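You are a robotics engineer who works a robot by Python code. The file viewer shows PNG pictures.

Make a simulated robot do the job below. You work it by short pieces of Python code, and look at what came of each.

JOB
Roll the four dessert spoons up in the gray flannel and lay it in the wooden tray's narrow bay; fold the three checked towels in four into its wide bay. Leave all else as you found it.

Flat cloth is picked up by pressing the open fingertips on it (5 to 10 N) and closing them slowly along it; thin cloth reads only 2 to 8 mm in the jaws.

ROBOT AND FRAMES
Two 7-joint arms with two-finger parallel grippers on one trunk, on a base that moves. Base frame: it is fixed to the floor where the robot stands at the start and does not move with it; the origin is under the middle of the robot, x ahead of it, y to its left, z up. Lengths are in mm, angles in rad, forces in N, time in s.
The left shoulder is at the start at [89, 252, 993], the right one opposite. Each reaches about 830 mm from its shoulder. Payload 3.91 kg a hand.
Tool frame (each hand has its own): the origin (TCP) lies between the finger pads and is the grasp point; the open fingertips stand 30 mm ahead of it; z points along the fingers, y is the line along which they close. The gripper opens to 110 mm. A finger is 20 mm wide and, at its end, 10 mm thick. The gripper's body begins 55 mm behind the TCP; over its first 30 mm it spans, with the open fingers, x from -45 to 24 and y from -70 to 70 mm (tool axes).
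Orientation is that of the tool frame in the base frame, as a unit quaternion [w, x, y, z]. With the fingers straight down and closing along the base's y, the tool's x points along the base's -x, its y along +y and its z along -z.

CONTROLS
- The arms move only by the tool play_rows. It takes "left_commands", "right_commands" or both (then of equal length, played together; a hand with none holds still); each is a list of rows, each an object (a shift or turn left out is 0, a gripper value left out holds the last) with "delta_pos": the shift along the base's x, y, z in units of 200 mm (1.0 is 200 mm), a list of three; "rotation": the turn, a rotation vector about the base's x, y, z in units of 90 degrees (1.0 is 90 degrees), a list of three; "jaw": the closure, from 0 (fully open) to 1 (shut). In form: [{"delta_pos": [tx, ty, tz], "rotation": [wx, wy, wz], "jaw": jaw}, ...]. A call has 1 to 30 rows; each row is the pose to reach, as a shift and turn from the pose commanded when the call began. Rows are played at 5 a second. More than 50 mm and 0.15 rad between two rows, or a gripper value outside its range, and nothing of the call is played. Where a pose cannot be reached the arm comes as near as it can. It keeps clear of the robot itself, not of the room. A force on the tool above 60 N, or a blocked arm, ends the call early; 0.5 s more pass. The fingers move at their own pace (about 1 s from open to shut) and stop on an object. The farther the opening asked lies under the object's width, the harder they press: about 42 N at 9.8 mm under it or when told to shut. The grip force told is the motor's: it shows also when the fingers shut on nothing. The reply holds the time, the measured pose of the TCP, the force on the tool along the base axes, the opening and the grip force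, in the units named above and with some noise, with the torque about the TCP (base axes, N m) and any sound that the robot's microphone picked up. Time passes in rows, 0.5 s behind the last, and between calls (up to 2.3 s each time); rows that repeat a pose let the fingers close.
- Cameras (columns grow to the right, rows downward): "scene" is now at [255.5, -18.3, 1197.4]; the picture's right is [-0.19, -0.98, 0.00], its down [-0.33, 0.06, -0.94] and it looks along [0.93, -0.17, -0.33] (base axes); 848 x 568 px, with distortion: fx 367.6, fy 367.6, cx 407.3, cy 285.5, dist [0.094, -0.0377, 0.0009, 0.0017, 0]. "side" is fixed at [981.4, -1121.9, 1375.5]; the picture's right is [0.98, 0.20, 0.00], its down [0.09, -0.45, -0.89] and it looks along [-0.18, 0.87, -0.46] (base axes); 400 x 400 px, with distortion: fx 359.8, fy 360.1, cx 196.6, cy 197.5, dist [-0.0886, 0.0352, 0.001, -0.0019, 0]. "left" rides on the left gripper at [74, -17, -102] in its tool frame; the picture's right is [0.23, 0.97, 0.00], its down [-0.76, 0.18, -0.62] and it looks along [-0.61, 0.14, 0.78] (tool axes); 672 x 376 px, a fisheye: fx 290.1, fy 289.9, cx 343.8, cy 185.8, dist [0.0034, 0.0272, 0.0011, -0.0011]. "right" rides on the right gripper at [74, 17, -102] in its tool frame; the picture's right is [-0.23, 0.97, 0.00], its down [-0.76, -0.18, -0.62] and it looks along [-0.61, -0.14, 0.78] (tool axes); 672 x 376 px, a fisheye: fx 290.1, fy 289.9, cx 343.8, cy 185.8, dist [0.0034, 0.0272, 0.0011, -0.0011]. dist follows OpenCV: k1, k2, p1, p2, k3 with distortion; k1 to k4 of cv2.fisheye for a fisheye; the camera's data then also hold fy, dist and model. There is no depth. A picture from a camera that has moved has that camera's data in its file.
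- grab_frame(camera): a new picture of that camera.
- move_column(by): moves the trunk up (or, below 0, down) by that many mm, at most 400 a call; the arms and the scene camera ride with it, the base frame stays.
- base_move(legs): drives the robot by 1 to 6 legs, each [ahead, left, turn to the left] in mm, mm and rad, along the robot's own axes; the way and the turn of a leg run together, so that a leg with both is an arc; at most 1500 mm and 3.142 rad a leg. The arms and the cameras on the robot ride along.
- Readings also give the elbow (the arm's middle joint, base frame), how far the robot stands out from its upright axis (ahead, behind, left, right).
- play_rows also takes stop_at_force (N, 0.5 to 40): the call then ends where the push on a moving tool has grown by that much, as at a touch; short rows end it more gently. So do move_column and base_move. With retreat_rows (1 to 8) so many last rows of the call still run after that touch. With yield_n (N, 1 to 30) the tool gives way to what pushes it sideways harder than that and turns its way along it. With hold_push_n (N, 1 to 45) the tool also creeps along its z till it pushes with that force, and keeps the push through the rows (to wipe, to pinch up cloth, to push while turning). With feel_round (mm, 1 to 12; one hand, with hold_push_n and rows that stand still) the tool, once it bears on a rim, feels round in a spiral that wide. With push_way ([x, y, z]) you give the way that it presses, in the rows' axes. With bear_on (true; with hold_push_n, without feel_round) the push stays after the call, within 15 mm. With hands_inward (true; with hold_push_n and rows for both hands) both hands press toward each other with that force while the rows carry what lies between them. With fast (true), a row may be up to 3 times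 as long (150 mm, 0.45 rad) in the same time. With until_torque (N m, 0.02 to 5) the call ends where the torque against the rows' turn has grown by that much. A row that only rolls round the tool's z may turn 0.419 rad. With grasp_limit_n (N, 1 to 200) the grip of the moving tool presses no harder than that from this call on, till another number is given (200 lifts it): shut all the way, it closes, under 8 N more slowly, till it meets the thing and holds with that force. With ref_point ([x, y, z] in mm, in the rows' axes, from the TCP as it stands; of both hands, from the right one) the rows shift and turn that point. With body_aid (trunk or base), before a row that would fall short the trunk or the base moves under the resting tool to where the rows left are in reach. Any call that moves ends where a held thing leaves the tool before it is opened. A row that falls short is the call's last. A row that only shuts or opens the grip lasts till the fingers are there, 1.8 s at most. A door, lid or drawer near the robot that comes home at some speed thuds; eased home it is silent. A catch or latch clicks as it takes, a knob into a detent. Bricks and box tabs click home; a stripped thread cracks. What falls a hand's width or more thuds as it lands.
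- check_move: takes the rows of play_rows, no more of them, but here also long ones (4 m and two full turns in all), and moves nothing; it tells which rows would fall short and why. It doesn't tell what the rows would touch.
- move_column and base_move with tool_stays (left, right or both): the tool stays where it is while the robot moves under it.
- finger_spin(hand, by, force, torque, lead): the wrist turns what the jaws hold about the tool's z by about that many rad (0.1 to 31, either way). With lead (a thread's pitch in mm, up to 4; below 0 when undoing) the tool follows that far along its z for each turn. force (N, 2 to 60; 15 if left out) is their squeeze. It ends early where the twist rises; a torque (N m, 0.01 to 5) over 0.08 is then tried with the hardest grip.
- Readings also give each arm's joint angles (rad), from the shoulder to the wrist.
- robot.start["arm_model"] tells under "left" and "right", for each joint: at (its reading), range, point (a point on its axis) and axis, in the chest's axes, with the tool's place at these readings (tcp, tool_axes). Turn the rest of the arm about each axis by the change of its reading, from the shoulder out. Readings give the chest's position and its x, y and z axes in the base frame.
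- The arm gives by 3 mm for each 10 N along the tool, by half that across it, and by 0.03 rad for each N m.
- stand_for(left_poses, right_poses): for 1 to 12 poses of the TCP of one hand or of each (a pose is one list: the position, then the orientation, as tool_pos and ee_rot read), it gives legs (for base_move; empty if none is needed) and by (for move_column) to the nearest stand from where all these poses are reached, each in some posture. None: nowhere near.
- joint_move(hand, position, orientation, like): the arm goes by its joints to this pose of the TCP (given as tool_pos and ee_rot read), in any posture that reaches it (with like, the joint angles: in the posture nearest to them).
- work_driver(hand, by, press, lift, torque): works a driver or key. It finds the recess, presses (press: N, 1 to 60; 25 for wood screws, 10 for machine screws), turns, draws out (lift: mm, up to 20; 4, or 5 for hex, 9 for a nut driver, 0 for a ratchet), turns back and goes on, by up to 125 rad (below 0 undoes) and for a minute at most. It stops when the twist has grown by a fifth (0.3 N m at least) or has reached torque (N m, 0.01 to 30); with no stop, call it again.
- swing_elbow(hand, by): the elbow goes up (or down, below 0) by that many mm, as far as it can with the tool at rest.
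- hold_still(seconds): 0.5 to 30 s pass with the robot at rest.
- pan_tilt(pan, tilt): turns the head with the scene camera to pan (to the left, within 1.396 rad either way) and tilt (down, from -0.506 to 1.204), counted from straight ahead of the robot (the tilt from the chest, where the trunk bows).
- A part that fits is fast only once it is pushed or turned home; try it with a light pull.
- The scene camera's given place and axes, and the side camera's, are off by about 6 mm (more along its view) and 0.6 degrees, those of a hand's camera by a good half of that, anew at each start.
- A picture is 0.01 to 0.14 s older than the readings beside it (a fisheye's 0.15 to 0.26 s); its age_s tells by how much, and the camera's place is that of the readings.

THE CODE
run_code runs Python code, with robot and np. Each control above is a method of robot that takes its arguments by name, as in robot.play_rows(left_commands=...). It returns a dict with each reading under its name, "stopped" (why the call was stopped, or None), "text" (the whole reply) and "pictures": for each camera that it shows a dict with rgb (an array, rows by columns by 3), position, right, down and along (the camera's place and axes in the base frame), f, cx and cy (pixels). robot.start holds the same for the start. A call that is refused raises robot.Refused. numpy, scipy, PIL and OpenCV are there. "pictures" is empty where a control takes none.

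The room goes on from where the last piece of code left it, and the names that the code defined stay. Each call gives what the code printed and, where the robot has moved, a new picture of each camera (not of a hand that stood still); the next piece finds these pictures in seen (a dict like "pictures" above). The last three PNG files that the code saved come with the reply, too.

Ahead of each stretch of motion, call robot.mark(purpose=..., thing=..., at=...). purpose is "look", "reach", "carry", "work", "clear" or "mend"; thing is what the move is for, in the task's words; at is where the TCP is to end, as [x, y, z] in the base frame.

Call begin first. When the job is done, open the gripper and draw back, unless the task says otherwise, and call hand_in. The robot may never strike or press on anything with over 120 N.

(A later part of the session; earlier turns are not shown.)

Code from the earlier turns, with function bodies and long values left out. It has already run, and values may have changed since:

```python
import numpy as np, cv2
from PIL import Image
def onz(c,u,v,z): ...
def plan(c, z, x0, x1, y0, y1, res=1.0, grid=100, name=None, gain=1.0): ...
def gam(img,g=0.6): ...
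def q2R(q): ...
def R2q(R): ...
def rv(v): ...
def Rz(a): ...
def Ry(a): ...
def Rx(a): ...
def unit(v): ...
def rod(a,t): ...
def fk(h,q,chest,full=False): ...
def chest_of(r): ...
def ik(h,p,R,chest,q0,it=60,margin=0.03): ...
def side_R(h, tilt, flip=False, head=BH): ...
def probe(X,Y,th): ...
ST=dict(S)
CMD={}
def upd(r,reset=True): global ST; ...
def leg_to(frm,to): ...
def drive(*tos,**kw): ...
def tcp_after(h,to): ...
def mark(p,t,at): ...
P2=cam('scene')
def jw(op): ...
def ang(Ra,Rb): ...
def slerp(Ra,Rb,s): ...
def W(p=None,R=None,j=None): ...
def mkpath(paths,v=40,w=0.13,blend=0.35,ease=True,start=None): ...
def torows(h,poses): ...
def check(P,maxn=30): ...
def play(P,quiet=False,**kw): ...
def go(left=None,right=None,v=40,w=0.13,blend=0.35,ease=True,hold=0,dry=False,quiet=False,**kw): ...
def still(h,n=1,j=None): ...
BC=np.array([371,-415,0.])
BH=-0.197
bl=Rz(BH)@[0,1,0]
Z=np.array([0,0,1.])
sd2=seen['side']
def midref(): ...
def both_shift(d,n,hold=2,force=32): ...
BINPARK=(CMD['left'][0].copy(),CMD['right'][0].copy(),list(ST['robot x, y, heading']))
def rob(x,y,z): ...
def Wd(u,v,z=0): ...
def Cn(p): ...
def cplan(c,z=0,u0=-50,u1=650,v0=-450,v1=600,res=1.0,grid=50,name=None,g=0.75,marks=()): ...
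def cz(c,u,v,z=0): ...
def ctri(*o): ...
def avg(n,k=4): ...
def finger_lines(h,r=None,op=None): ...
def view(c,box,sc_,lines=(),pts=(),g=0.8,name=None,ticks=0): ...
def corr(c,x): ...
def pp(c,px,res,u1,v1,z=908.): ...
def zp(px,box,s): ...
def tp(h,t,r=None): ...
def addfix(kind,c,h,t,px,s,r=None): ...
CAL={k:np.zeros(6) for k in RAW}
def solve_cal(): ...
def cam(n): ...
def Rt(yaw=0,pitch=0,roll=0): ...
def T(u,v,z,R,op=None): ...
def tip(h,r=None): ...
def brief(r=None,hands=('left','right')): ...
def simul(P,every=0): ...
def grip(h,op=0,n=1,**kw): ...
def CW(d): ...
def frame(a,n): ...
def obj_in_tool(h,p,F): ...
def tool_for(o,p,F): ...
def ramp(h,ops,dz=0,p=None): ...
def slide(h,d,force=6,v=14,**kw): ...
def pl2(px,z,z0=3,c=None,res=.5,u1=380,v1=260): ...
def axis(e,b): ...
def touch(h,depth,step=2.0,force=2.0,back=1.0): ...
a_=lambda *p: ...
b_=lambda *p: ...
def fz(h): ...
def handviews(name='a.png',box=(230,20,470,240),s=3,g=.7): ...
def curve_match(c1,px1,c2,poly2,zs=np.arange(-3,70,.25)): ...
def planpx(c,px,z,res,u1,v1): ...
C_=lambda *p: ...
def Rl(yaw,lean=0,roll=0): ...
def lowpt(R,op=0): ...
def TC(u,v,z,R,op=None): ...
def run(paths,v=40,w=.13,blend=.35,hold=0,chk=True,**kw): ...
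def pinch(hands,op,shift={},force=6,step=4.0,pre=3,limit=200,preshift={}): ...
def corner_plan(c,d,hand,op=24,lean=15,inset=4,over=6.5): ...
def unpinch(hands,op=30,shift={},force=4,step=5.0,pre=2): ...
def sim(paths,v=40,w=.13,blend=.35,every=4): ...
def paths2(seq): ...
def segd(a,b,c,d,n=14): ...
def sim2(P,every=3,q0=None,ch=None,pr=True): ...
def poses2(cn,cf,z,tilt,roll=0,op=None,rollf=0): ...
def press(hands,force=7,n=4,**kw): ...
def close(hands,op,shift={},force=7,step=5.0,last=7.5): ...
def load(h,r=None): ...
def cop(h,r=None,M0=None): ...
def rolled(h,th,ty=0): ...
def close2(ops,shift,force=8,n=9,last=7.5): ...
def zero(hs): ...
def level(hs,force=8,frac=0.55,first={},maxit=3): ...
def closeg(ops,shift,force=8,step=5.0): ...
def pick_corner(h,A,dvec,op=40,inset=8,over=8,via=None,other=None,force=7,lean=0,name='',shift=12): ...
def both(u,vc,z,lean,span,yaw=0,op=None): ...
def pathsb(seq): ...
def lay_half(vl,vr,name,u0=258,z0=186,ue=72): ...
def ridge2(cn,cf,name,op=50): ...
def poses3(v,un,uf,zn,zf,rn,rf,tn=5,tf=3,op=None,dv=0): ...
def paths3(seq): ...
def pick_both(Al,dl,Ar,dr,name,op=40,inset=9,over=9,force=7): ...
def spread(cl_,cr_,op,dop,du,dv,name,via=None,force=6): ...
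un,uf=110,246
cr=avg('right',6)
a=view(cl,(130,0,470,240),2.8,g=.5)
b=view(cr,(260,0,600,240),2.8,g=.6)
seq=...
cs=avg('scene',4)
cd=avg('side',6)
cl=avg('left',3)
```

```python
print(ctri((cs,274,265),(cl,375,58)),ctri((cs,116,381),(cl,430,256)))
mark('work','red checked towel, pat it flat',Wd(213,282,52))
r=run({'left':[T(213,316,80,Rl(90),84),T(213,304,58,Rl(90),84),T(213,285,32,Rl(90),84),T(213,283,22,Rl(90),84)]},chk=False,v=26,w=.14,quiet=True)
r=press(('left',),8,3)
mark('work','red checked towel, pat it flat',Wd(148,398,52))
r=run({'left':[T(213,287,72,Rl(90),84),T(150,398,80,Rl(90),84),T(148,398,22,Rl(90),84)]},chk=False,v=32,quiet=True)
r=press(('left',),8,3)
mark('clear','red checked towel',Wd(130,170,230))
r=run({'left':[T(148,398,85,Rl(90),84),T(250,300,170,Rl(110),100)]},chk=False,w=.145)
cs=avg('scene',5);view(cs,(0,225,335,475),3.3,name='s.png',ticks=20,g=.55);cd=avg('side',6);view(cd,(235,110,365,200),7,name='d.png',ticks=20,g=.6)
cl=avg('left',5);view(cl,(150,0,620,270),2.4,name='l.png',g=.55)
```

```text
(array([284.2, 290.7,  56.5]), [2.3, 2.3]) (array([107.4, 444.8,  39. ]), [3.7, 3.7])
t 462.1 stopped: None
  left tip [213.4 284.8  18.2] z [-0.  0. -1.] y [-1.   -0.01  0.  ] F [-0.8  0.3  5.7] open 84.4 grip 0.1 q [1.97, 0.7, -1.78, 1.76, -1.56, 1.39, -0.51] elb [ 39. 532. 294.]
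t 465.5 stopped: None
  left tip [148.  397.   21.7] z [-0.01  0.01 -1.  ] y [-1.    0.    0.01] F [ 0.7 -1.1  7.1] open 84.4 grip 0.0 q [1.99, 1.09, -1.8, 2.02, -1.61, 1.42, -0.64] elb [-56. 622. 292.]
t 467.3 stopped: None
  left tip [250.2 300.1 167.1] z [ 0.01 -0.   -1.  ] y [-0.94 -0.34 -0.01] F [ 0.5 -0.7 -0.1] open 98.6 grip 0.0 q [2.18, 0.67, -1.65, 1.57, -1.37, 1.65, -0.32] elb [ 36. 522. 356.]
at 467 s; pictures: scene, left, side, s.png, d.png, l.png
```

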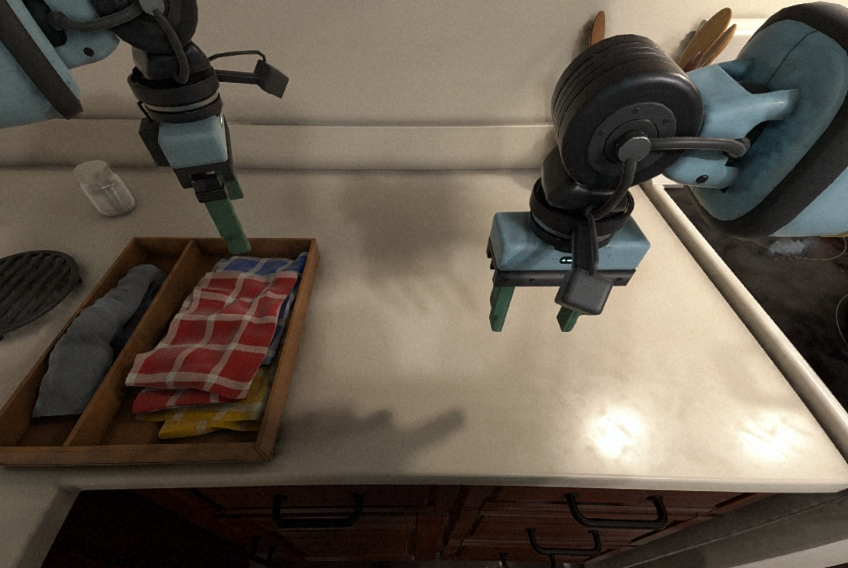

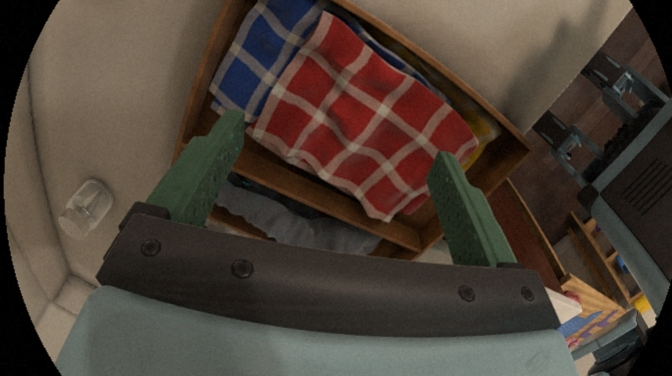

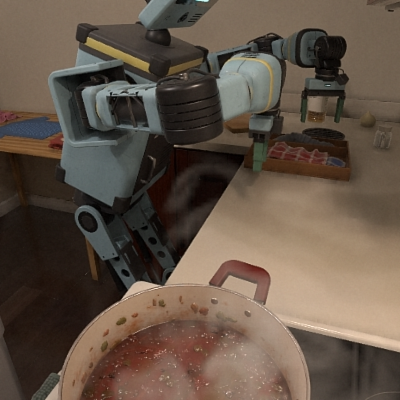

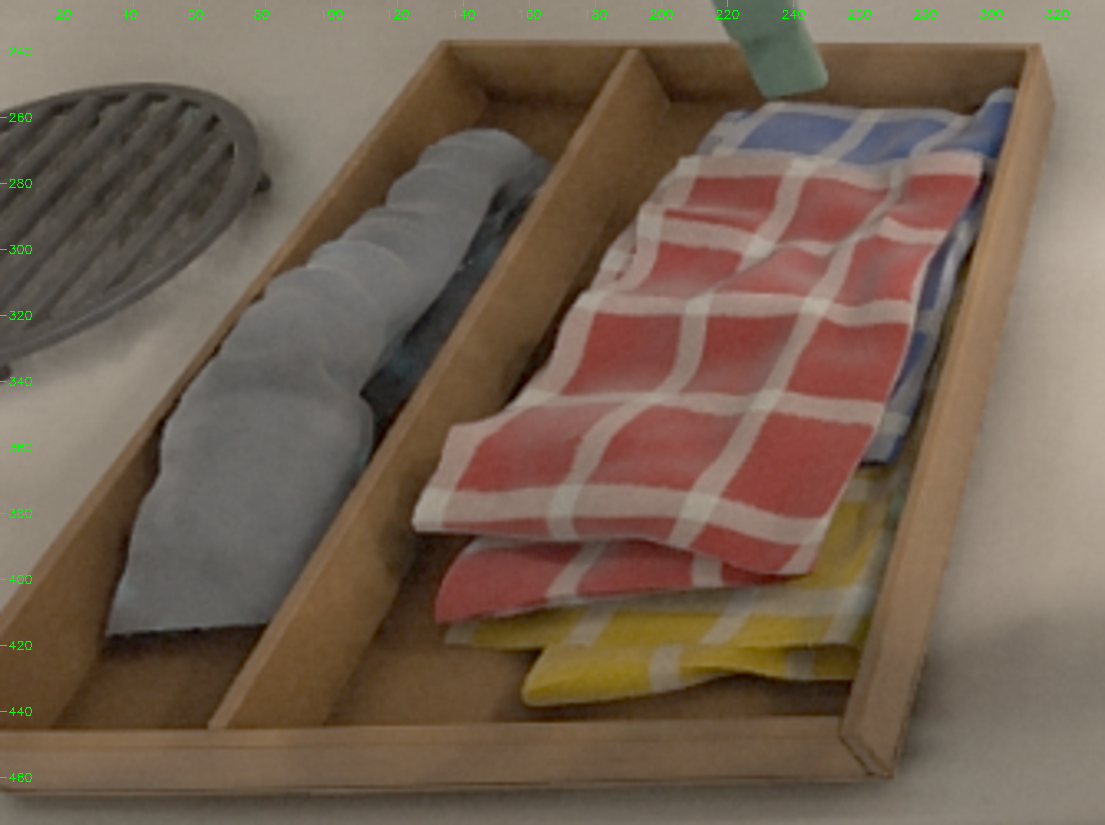

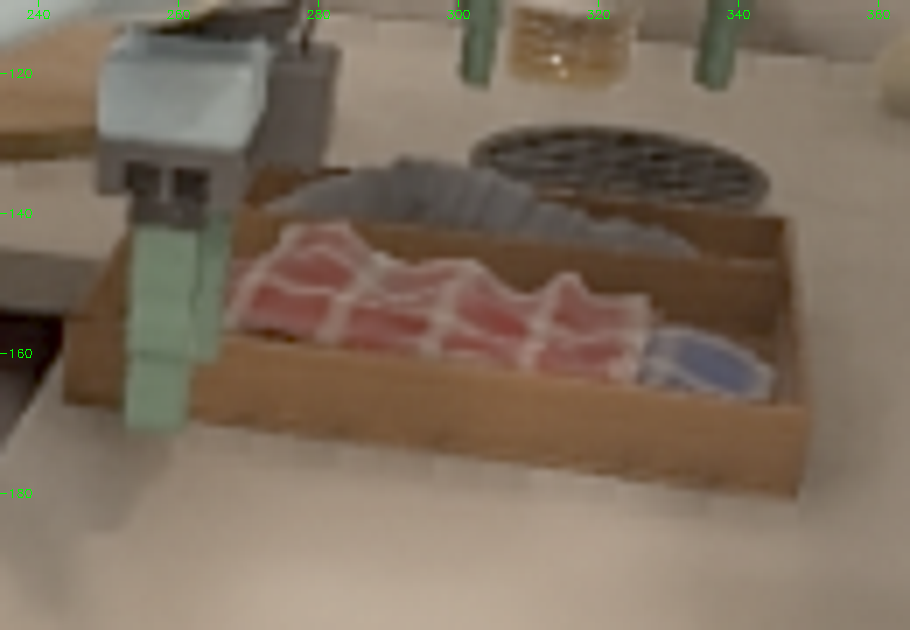

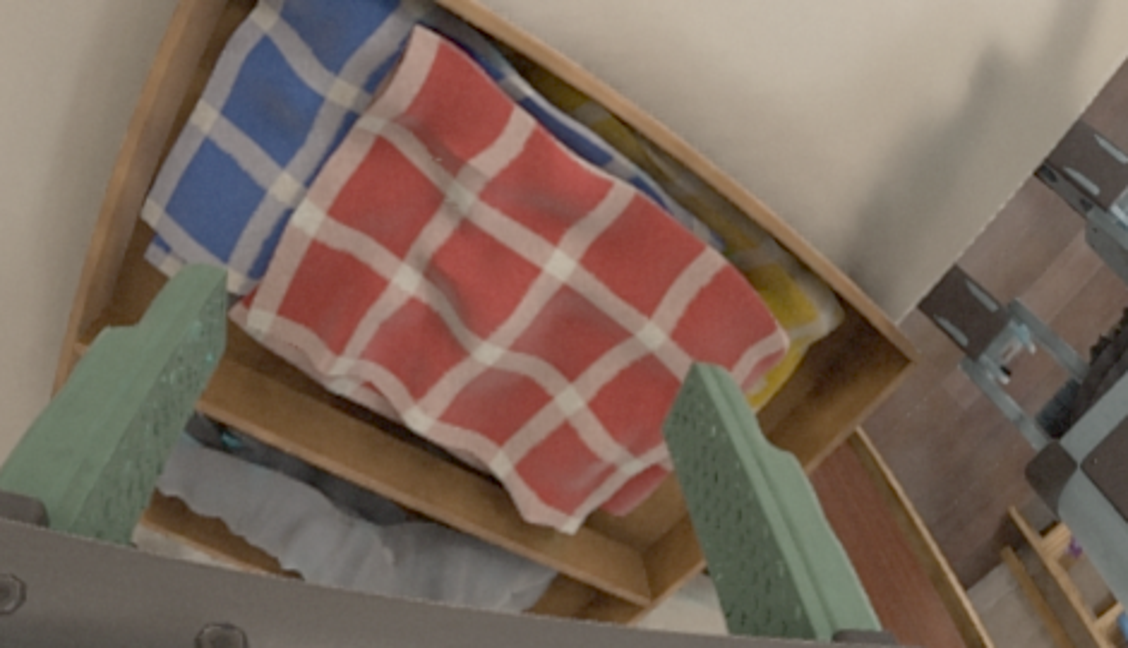

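```python
hb=ST['robot x, y, heading'][2]
pl,pr=rob(440,325,1165),rob(440,-325,1165)
mark('clear','checked towels',pl)
r=run({'left':[W(pl,side_R('left',0.3,True,hb),0.0)],'right':[W(pr,side_R('right',0.3,True,hb),0.0)]},chk=False,w=.14)
PK=[float(x) for x in BINPARK[2]]
mark('reach','bin that was moved aside',tcp_after('right',PK))
upd(robot.pan_tilt(pan=0,tilt=0.62))
r=drive([250,-170,-0.14],[-90,-262,-0.16],PK)
```

```text
t 470.3 stopped: None
  left tip [162.3 401.2 220.8] z [ 0.   -0.3  -0.95] y [-1.    0.01 -0.01] F [ 0.8 -1.  -0.2] open 107.6 grip 0.0 q [2.22, 1.16, -1.5, 1.82, -1.13, 1.67, -0.83] elb [-81. 632. 334.]
  right tip [ 157.7 -232.1  223.2] z [ 0.    0.3  -0.95] y [ 1.   -0.01 -0.  ] F [-0.3 -1.2  0.4] open 108.2 grip 0.0 q [2.2, 1.17, -1.47, 1.82, -1.13, 1.69, -0.82] elb [ -86. -459.  332.]
base [-226.3, -740.1, -0.21] chest [-202.3, -745.8, 1204.4] [510.0, 280.0, 610.0, 620.0]
t 480.3 stopped: None
  left tip [-542.  -363.3  221.1] z [-0.02 -0.3  -0.95] y [-1.    0.09 -0.01] F [ 0.8 -1.2  0. ] open 107.6 grip 0.2 q [2.22, 1.16, -1.5, 1.82, -1.13, 1.67, -0.83] elb [-765. -113.  334.]
  right tip [-597.  -993.5  223.6] z [ 0.02  0.3  -0.95] y [ 1.   -0.09 -0.  ] F [-0.4 -1.3  0.8] open 108.2 grip 0.0 q [2.2, 1.17, -1.47, 1.82, -1.13, 1.69, -0.82] elb [ -857. -1200.   332.]
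at 480 s; pictures: scene, right, left, side
```

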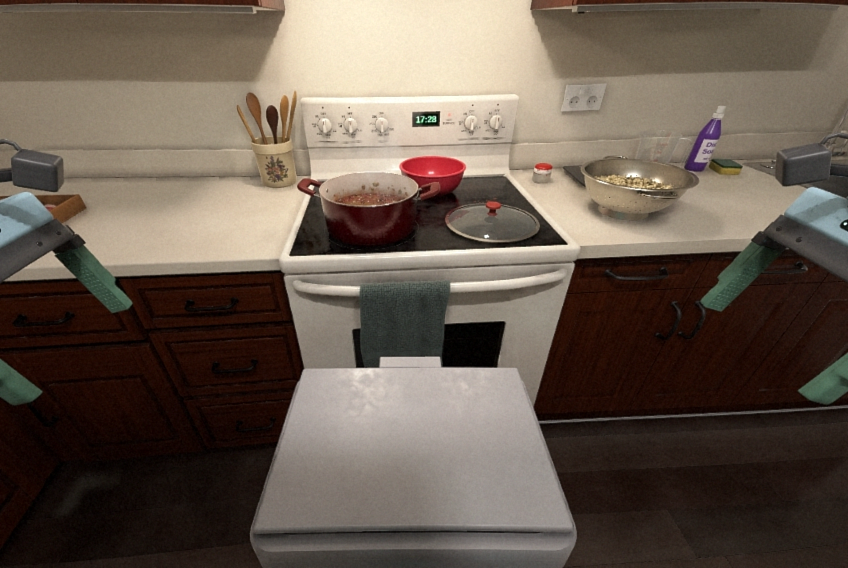

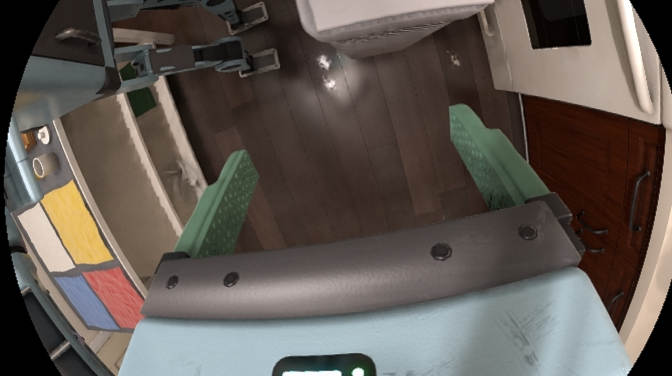

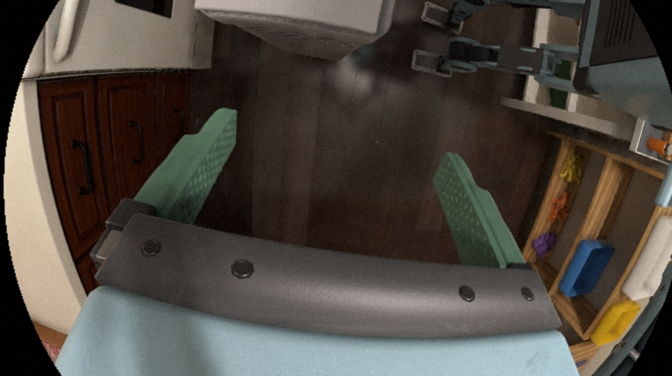

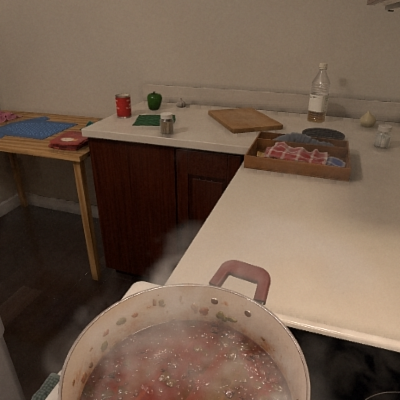

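```python
mark('reach','bin that was moved aside',np.array(ST['right_tool_pos'])-Z*199)
r=upd(robot.move_column(by=-199));print(r['chest position'],r['robot x, y, heading'])
cs=avg('scene',3)
P2c=corr(P2,CAL['scene']) if 'raw' not in P2 else P2
a=view(P2c,(130,270,700,568),1.8,ticks=50);b=view(cs,(130,270,700,568),1.8,ticks=50);Image.fromarray(np.vstack([a,b])).save('s.png')
print(P2c['position'],cs['position'])
```

```text
[-157.4, -755.4, 1008.0] [-226.4, -740.3, -0.21]
[ 116.57735697 -356.04108346 1170.90675421] [  20.08084061 -788.44595796 1174.01326797]
at 483 s; pictures: scene, right, left, side, s.png
```

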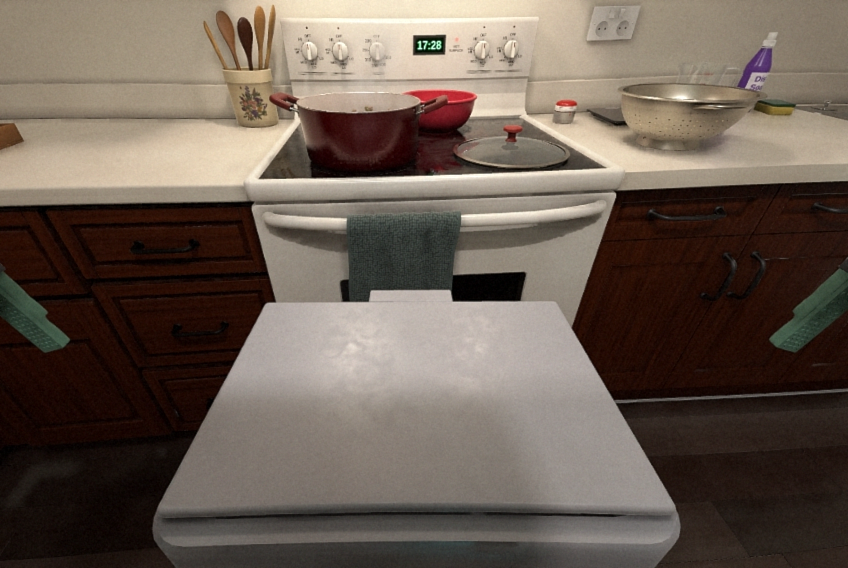

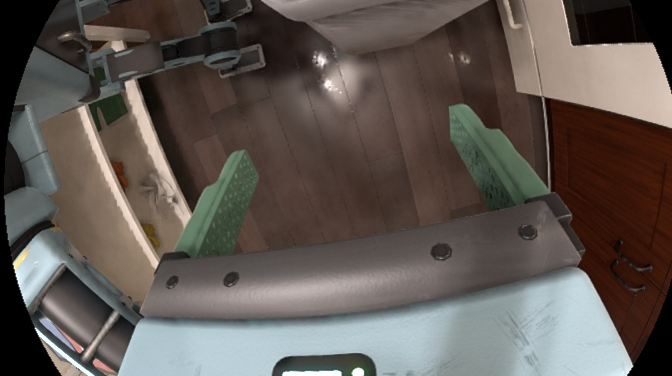

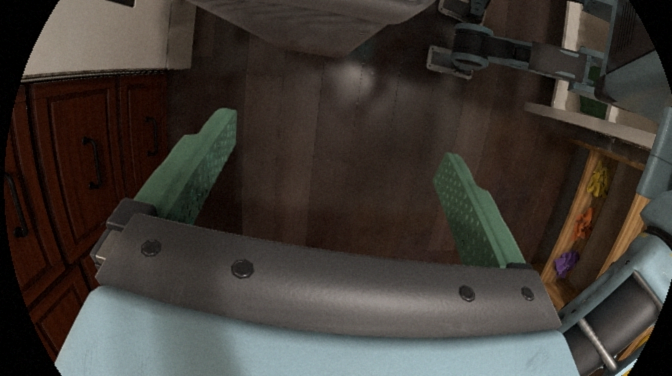

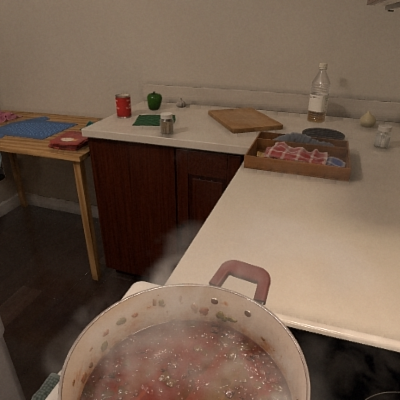

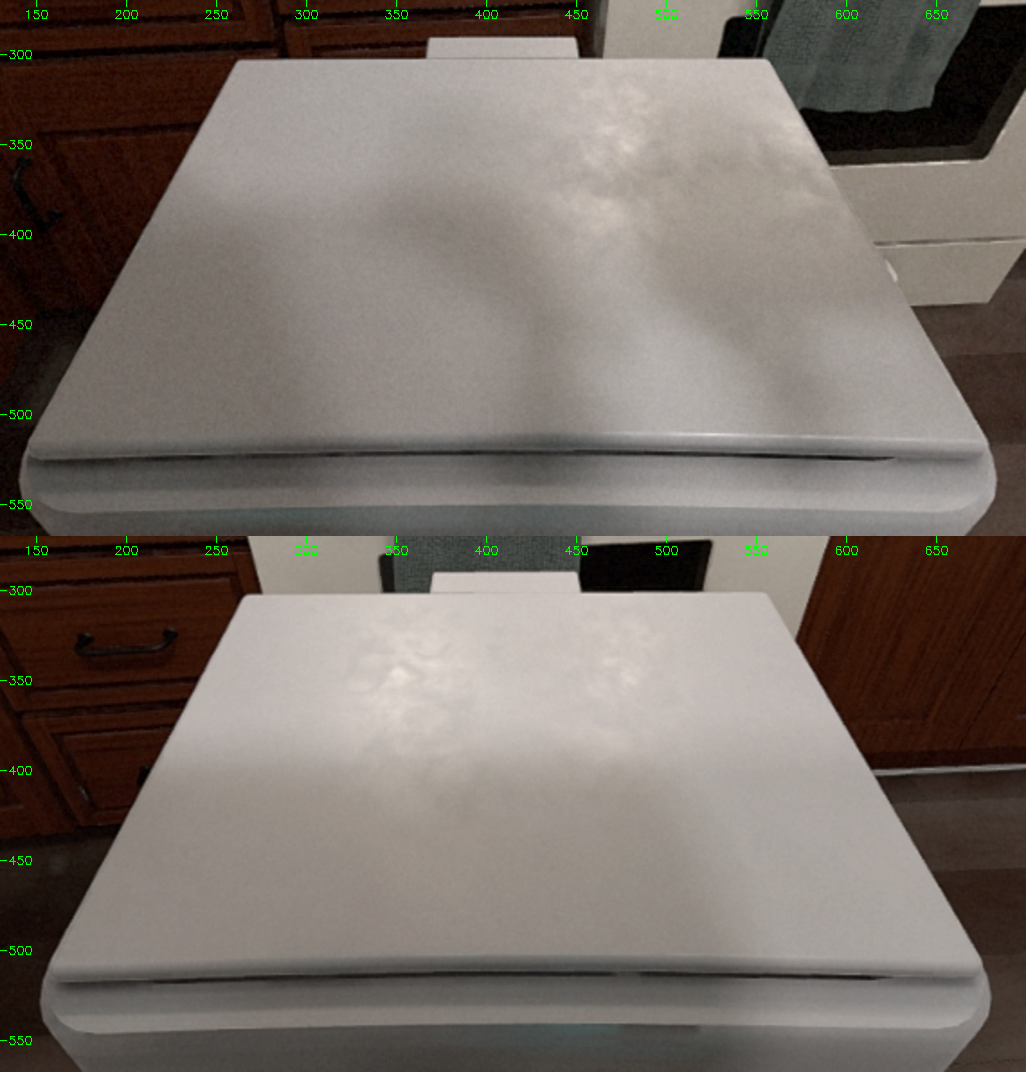

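```python
def lid(c,px): return np.array([onz(c,u,v,850)[:2] for u,v in px])
LID0=lid(P2c,[(262,303.5),(557,302.5),(677,515),(146,516)]);LID1=lid(cs,[(265,302.5),(555.5,301.5),(674,508),(158,508.5)])
def head(L): d=(L[0]-L[1])+(L[3]-L[2]);return np.arctan2(d[1],d[0])-np.pi/2
print(LID0.round(),LID1.round(),head(LID0),head(LID1));D=LID0.mean(0)-LID1.mean(0);print(D)
BC1=BC-np.r_[D,0];BH1=BH+head(LID1)-head(LID0);bl1=Rz(BH1)@[0,1,0];print(BC1,BH1)
RL=side_R('left',1.2,True,BH1);RR=side_R('right',1.2,True,BH1)
wl=[W(BC1+bl1*300+Z*900,slerp(CMD['left'][1],RL,.6)),W(BC1+bl1*277+Z*790,RL),W(BC1+bl1*251+Z*745)]
wr=[W(BC1-bl1*300+Z*900,slerp(CMD['right'][1],RR,.6)),W(BC1-bl1*277+Z*790,RR),W(BC1-bl1*251+Z*745)]
P=mkpath({'left':wl,'right':wr},40,.13);ch=chest_of(ST)
for h,l in P.items():
    q=np.array(ST[h+'_joint angles']);w=0
    for p,R,j in l: q,ep,er,pts=ik(h,p,R,ch,q);w=max(w,ep+200*er)
    print(h,round(w,1),q.round(2),'elbow',pts[3].round(),'wrist',pts[5].round())
check(P)
```

```text
[[ 563. -240.]
 [ 481. -646.]
 [ 216. -591.]
 [ 299. -184.]] [[  474.  -675.]
 [  391. -1081.]
 [  126. -1028.]
 [  209.  -622.]] -0.1997634902857195 -0.201954761671018
[ 89.74626613 436.31289509]
[ 281.25373387 -851.31289509    0.        ] -0.19919127138529852
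left 0.1 [ 1.15  0.9  -0.57  1.56 -0.98  1.27 -1.4 ] elbow [  89. -294.  817.] wrist [ 366. -432.  814.]
right 0.1 [ 1.16  0.89 -0.56  1.52 -0.98  1.31 -1.42] elbow [ -112. -1275.   817.] wrist [  196. -1271.   814.]
check 10 rows: every row is in reach
at 483 s; pictures: scene, side
```

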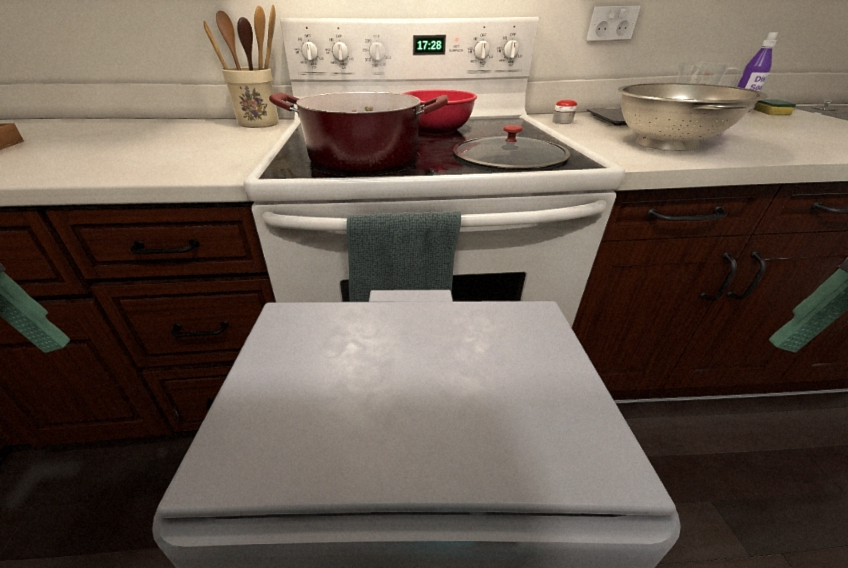

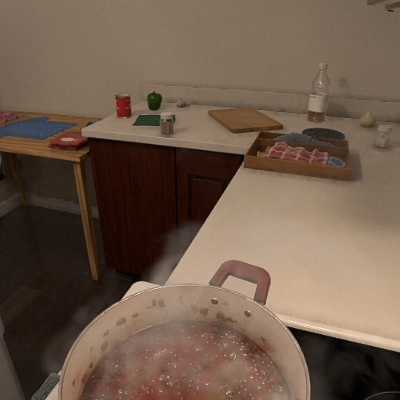

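```python
mark('reach','bin that was moved aside',BC1-bl1*244+Z*745)
r=go(wl,wr,hold=1,quiet=True)
print([ (h,ST[h+'_contact_force']) for h in ('left','right')])
r=play({'left':still('left',8),'right':still('right',8)},hold_push_n=32,hands_inward=True,ref_point=midref(),quiet=True)
print(r['stopped'],np.linalg.norm(CMD['left'][0]-CMD['right'][0]),(CMD['left'][0]+CMD['right'][0])/2,[ (h,ST[h+'_contact_force']) for h in ('left','right')])
c1=avg('scene',2);view(c1,(130,270,700,568),1.8,ticks=50,name='s.png');
```

```text
[('left', [1.8, -1.2, 1.0]), ('right', [1.0, -2.7, 1.3])]
None 487.2521421194575 [ 283.55 -849.2   745.7 ] [('left', [9.0, 33.6, 0.2]), ('right', [-4.3, -29.1, 0.6])]
at 488 s; pictures: scene, right, left, side, s.png
```

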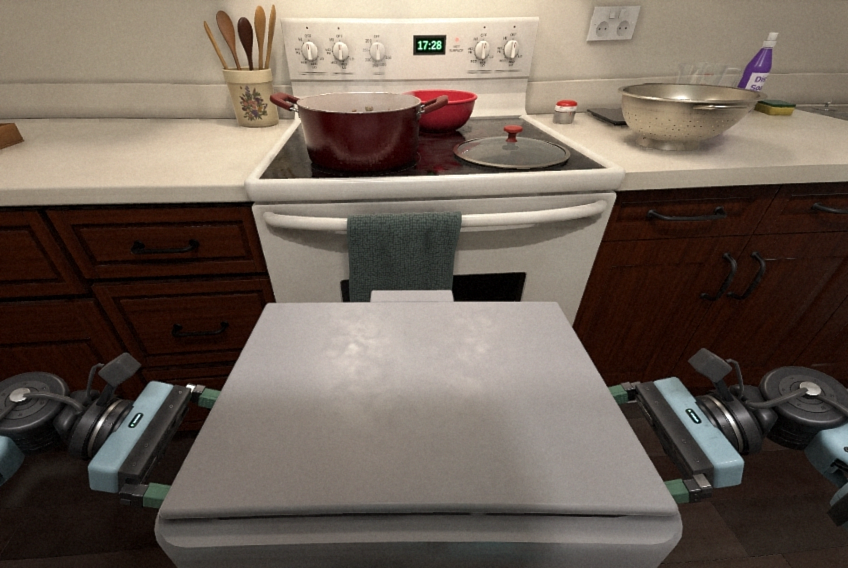

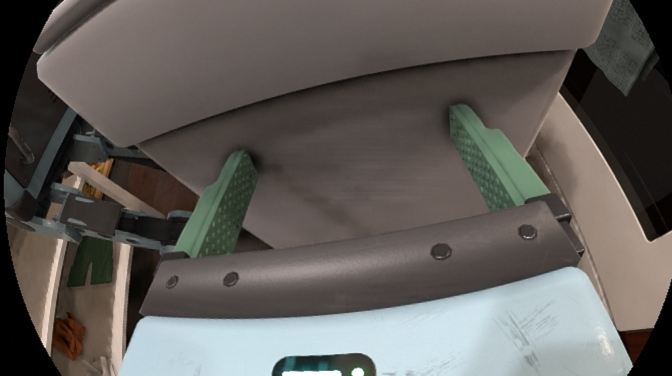

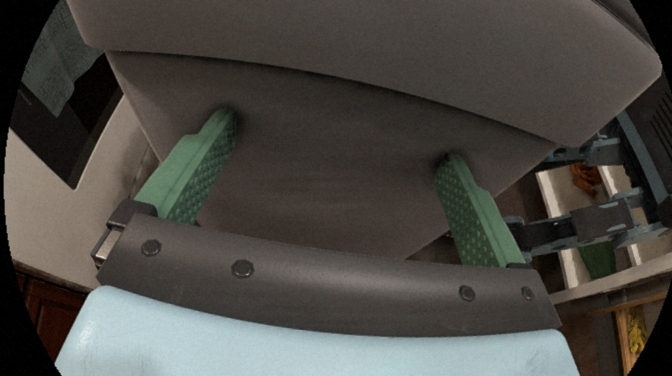

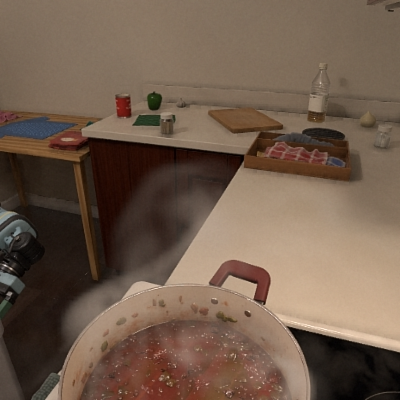

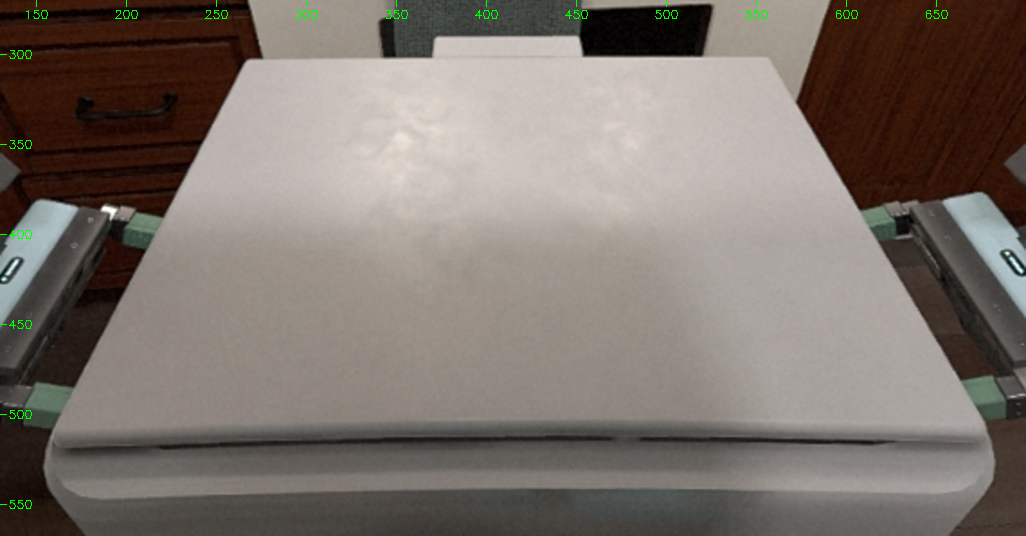

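```python
b=ST['robot x, y, heading'];t=[b[0]+D[0]+0.5,b[1]+D[1]+2,b[2]]
mark('carry','bin that was moved aside',tcp_after('right',t))
r=upd(robot.base_move(legs=[leg_to(b,t)]));print(r['stopped'],r['robot x, y, heading'],t,(CMD['left'][0]+CMD['right'][0])/2,[ (h,ST[h+'_contact_force']) for h in ('left','right')])
print([l for l in r['text'].split('\n') if not l.startswith(('left','right','time','trunk','robot','stands','chest','head'))])
c2=avg('scene',3);a=view(P2c,(130,270,700,568),1.8,ticks=50);b_=view(c2,(130,270,700,568),1.8,ticks=50,pts=[np.r_[p,850] for p in LID0]);Image.fromarray(np.vstack([a,b_])).save('s.png')
```

```text
None [-136.2, -290.7, -0.206] [np.float64(-136.05373387342757), np.float64(-301.98710490634585), -0.21] [ 371.7 -403.1  745.5] [('left', [7.7, 27.4, 0.7]), ('right', [-5.5, -33.9, 0.3])]
[]
at 503 s; pictures: scene, right, left, side, s.png
```

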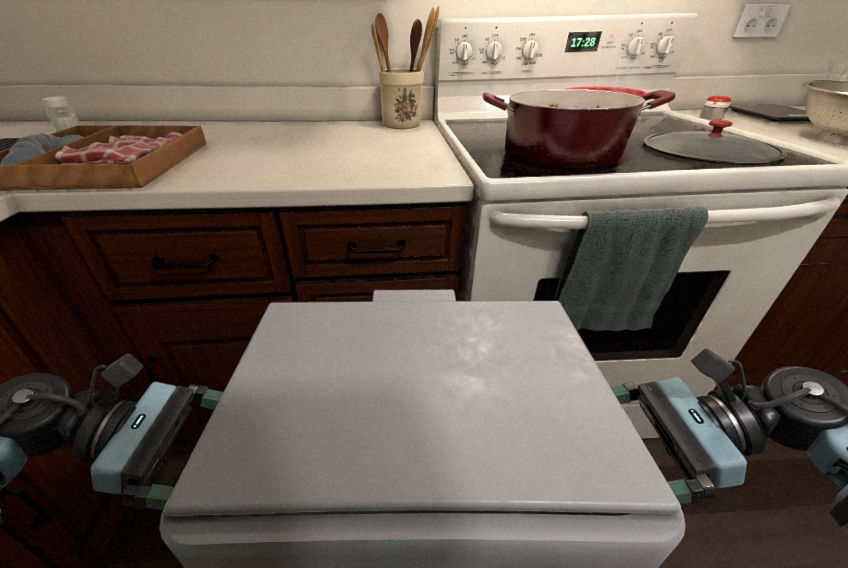

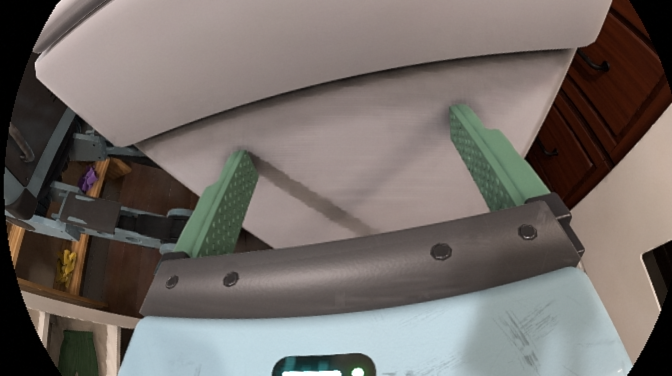

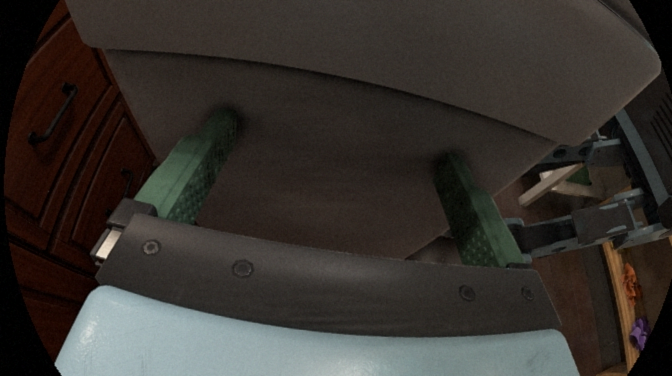

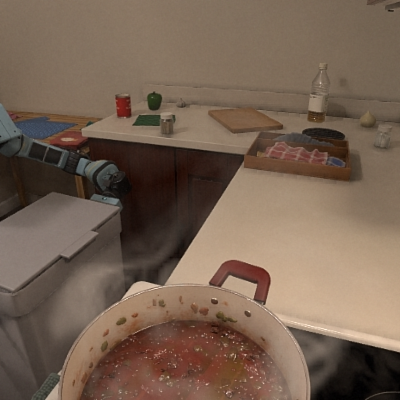

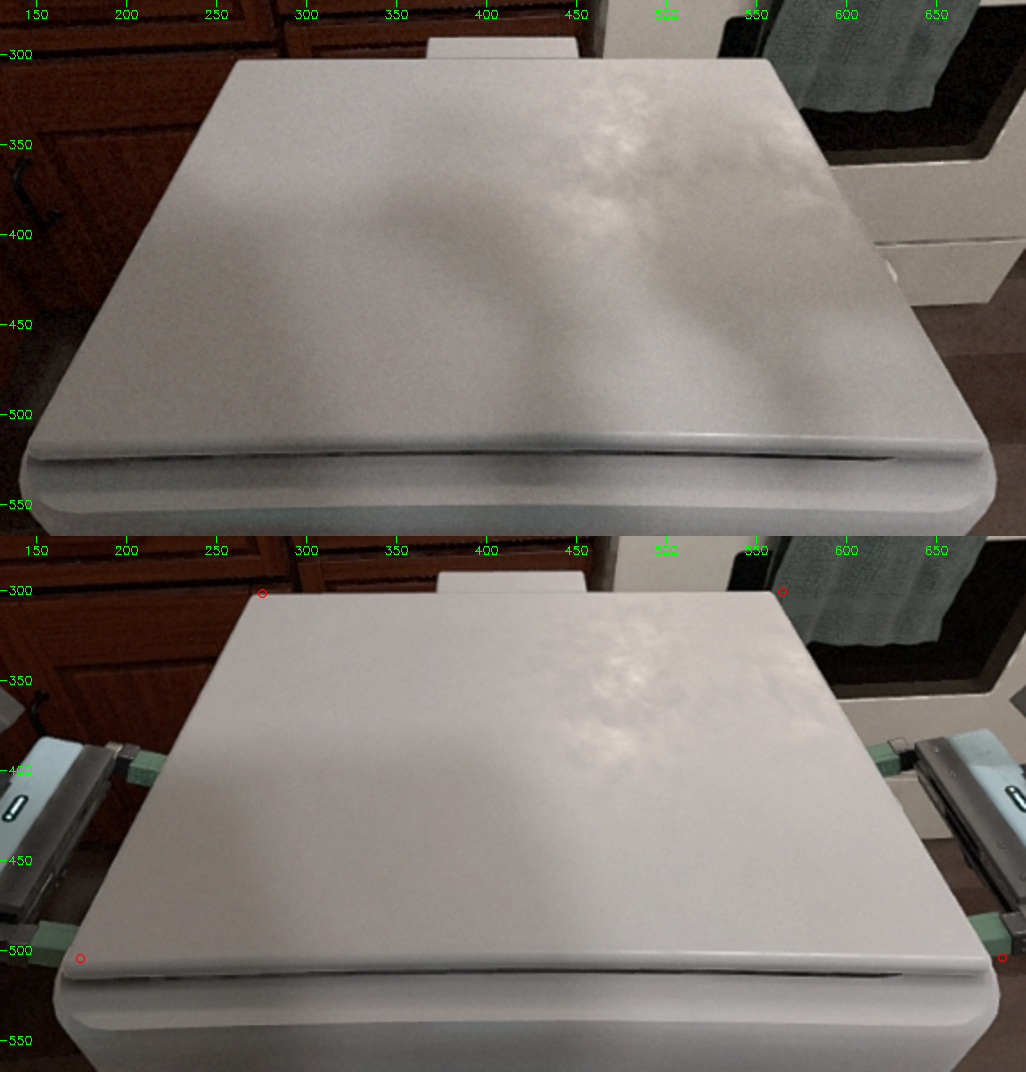

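```python
hb=ST['robot x, y, heading'][2];pl,pr=CMD['left'][0],CMD['right'][0]
wl=[W(pl+bl*35),W(pl+bl*60+Z*130,side_R('left',0.85,True,hb)),W(rob(400,300,1010),side_R('left',0.25,True,hb))]
wr=[W(pr-bl*35),W(pr-bl*60+Z*130,side_R('right',0.85,True,hb)),W(rob(400,-300,1010),side_R('right',0.25,True,hb))]
mark('clear','bin that was moved aside',rob(400,-300,1010))
P=mkpath({'left':wl,'right':wr},35,.13);ch=chest_of(ST);bad=0
for h,l in P.items():
    q=np.array(ST[h+'_joint angles']);w=0
    for p,R,j in l: q,ep,er,pts=ik(h,p,R,ch,q);w=max(w,ep+200*er)
    print(h,round(w,1),q.round(2),'elbow',pts[3].round(),'wrist',pts[5].round());bad=max(bad,w)
if bad<3: r=play(P)
c3=avg('scene',4);cd=avg('side',6)
Image.fromarray(np.hstack([view(sd2,(0,60,400,400),1.7,g=.7),view(cd,(0,60,400,400),1.7,g=.7)])).save('d.png')
a=view(P2c,(0,0,848,568),1.1);b_=view(c3,(0,0,848,568),1.1,pts=[np.r_[p,850] for p in LID0]);Image.fromarray(np.vstack([a,b_])).save('s.png')
```

```text
left 0.1 [ 2.13  1.12 -0.81  2.05 -1.09  1.98 -0.47] elbow [ 219.  187. 1006.] wrist [ 326.  -33. 1194.]
right 0.1 [ 2.13  1.12 -0.8   2.06 -1.09  1.98 -0.46] elbow [ 1.000e+00 -8.740e+02  1.005e+03] wrist [ 184. -712. 1194.]
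!! off by left [ -3.8 -12.8  -1.8]
!! off by right [ 1.7 14.7 -1.1]
t 506.1 stopped: None
  left tip [-550.5   62.1   66.7] z [-0.03 -0.26 -0.97] y [-1.    0.08  0.01] F [ 0.2 -1.1 -0.2] open 107.6 grip 0.0 q [2.17, 1.12, -0.87, 2.07, -1.07, 1.93, -0.44] elb [-674.  335.  100.]
  right tip [-597.4 -492.1   67.4] z [ 0.02  0.26 -0.97] y [ 1.   -0.08 -0.  ] F [ 0.  -1.1  0.4] open 108.2 grip 0.1 q [2.16, 1.1, -0.85, 2.08, -1.07, 1.93, -0.43] elb [-759. -742.   98.]
at 506 s; pictures: scene, right, left, side, d.png, s.png
```

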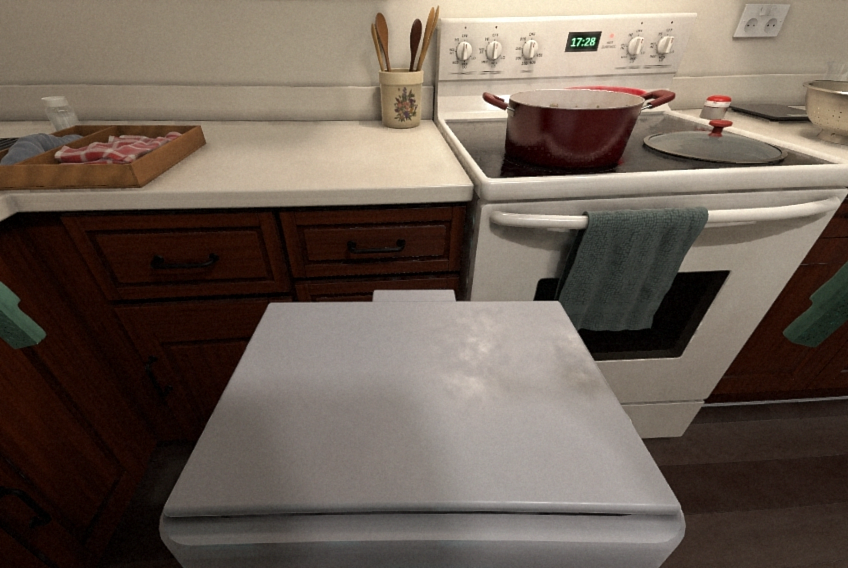

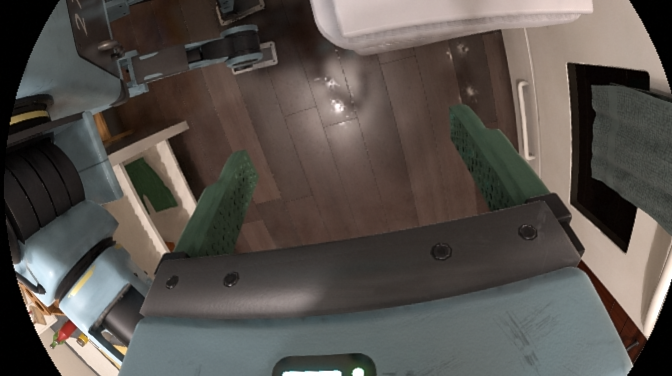

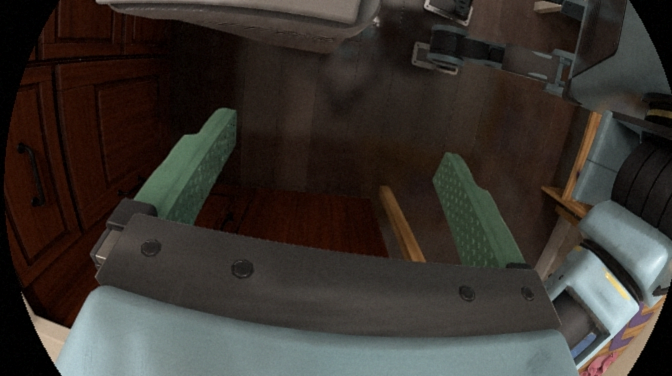

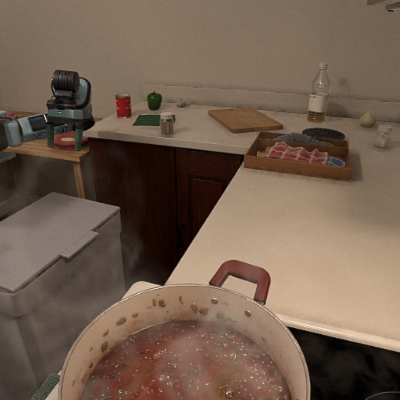

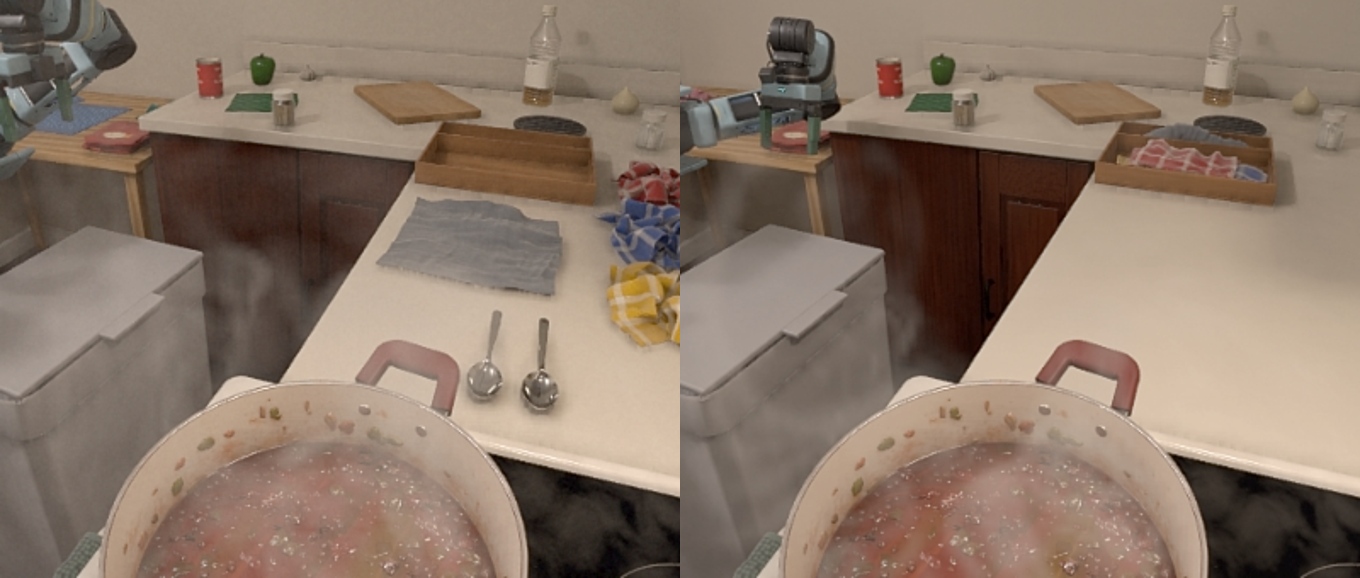

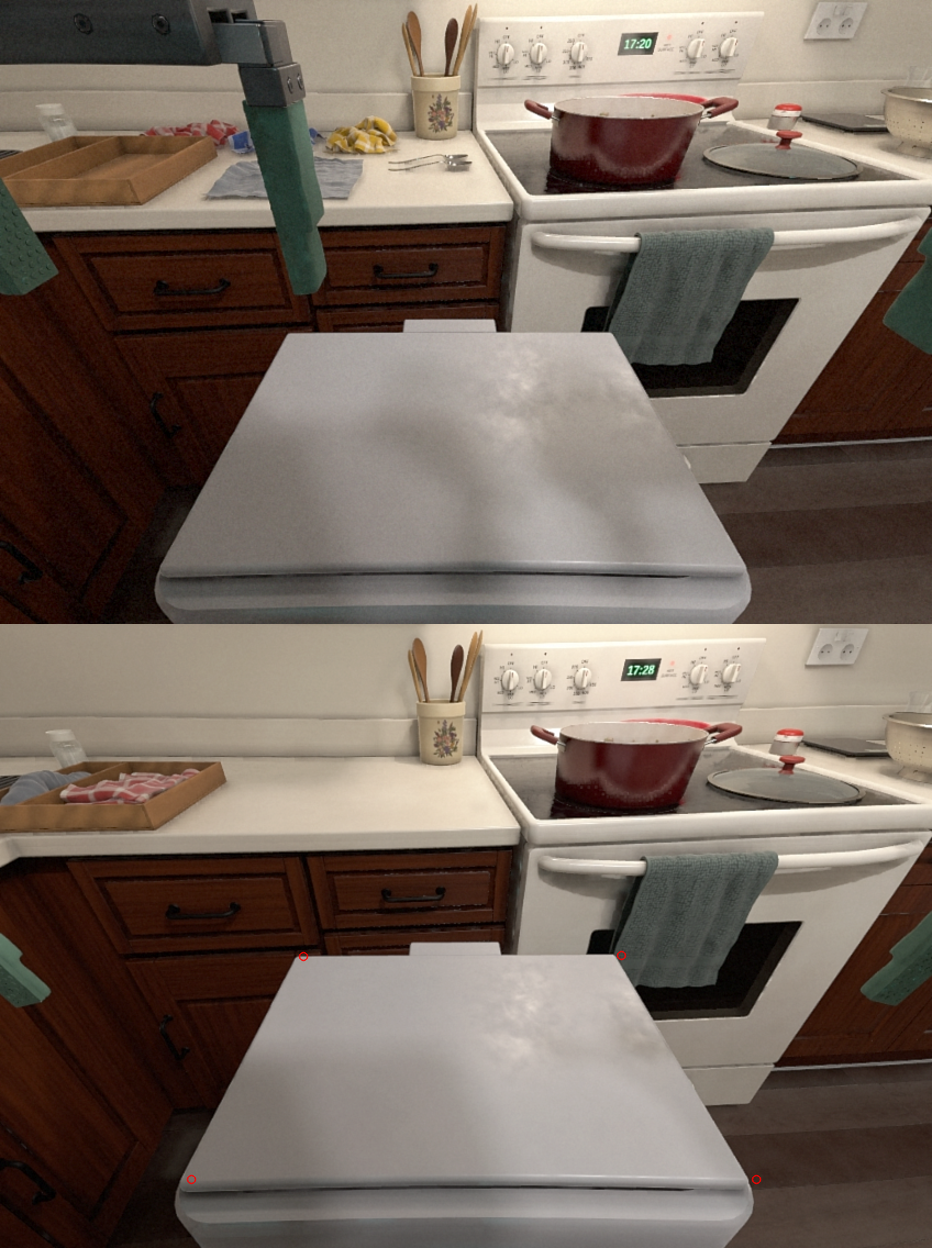

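Request:
hand_in()

```text
Handed in.
```

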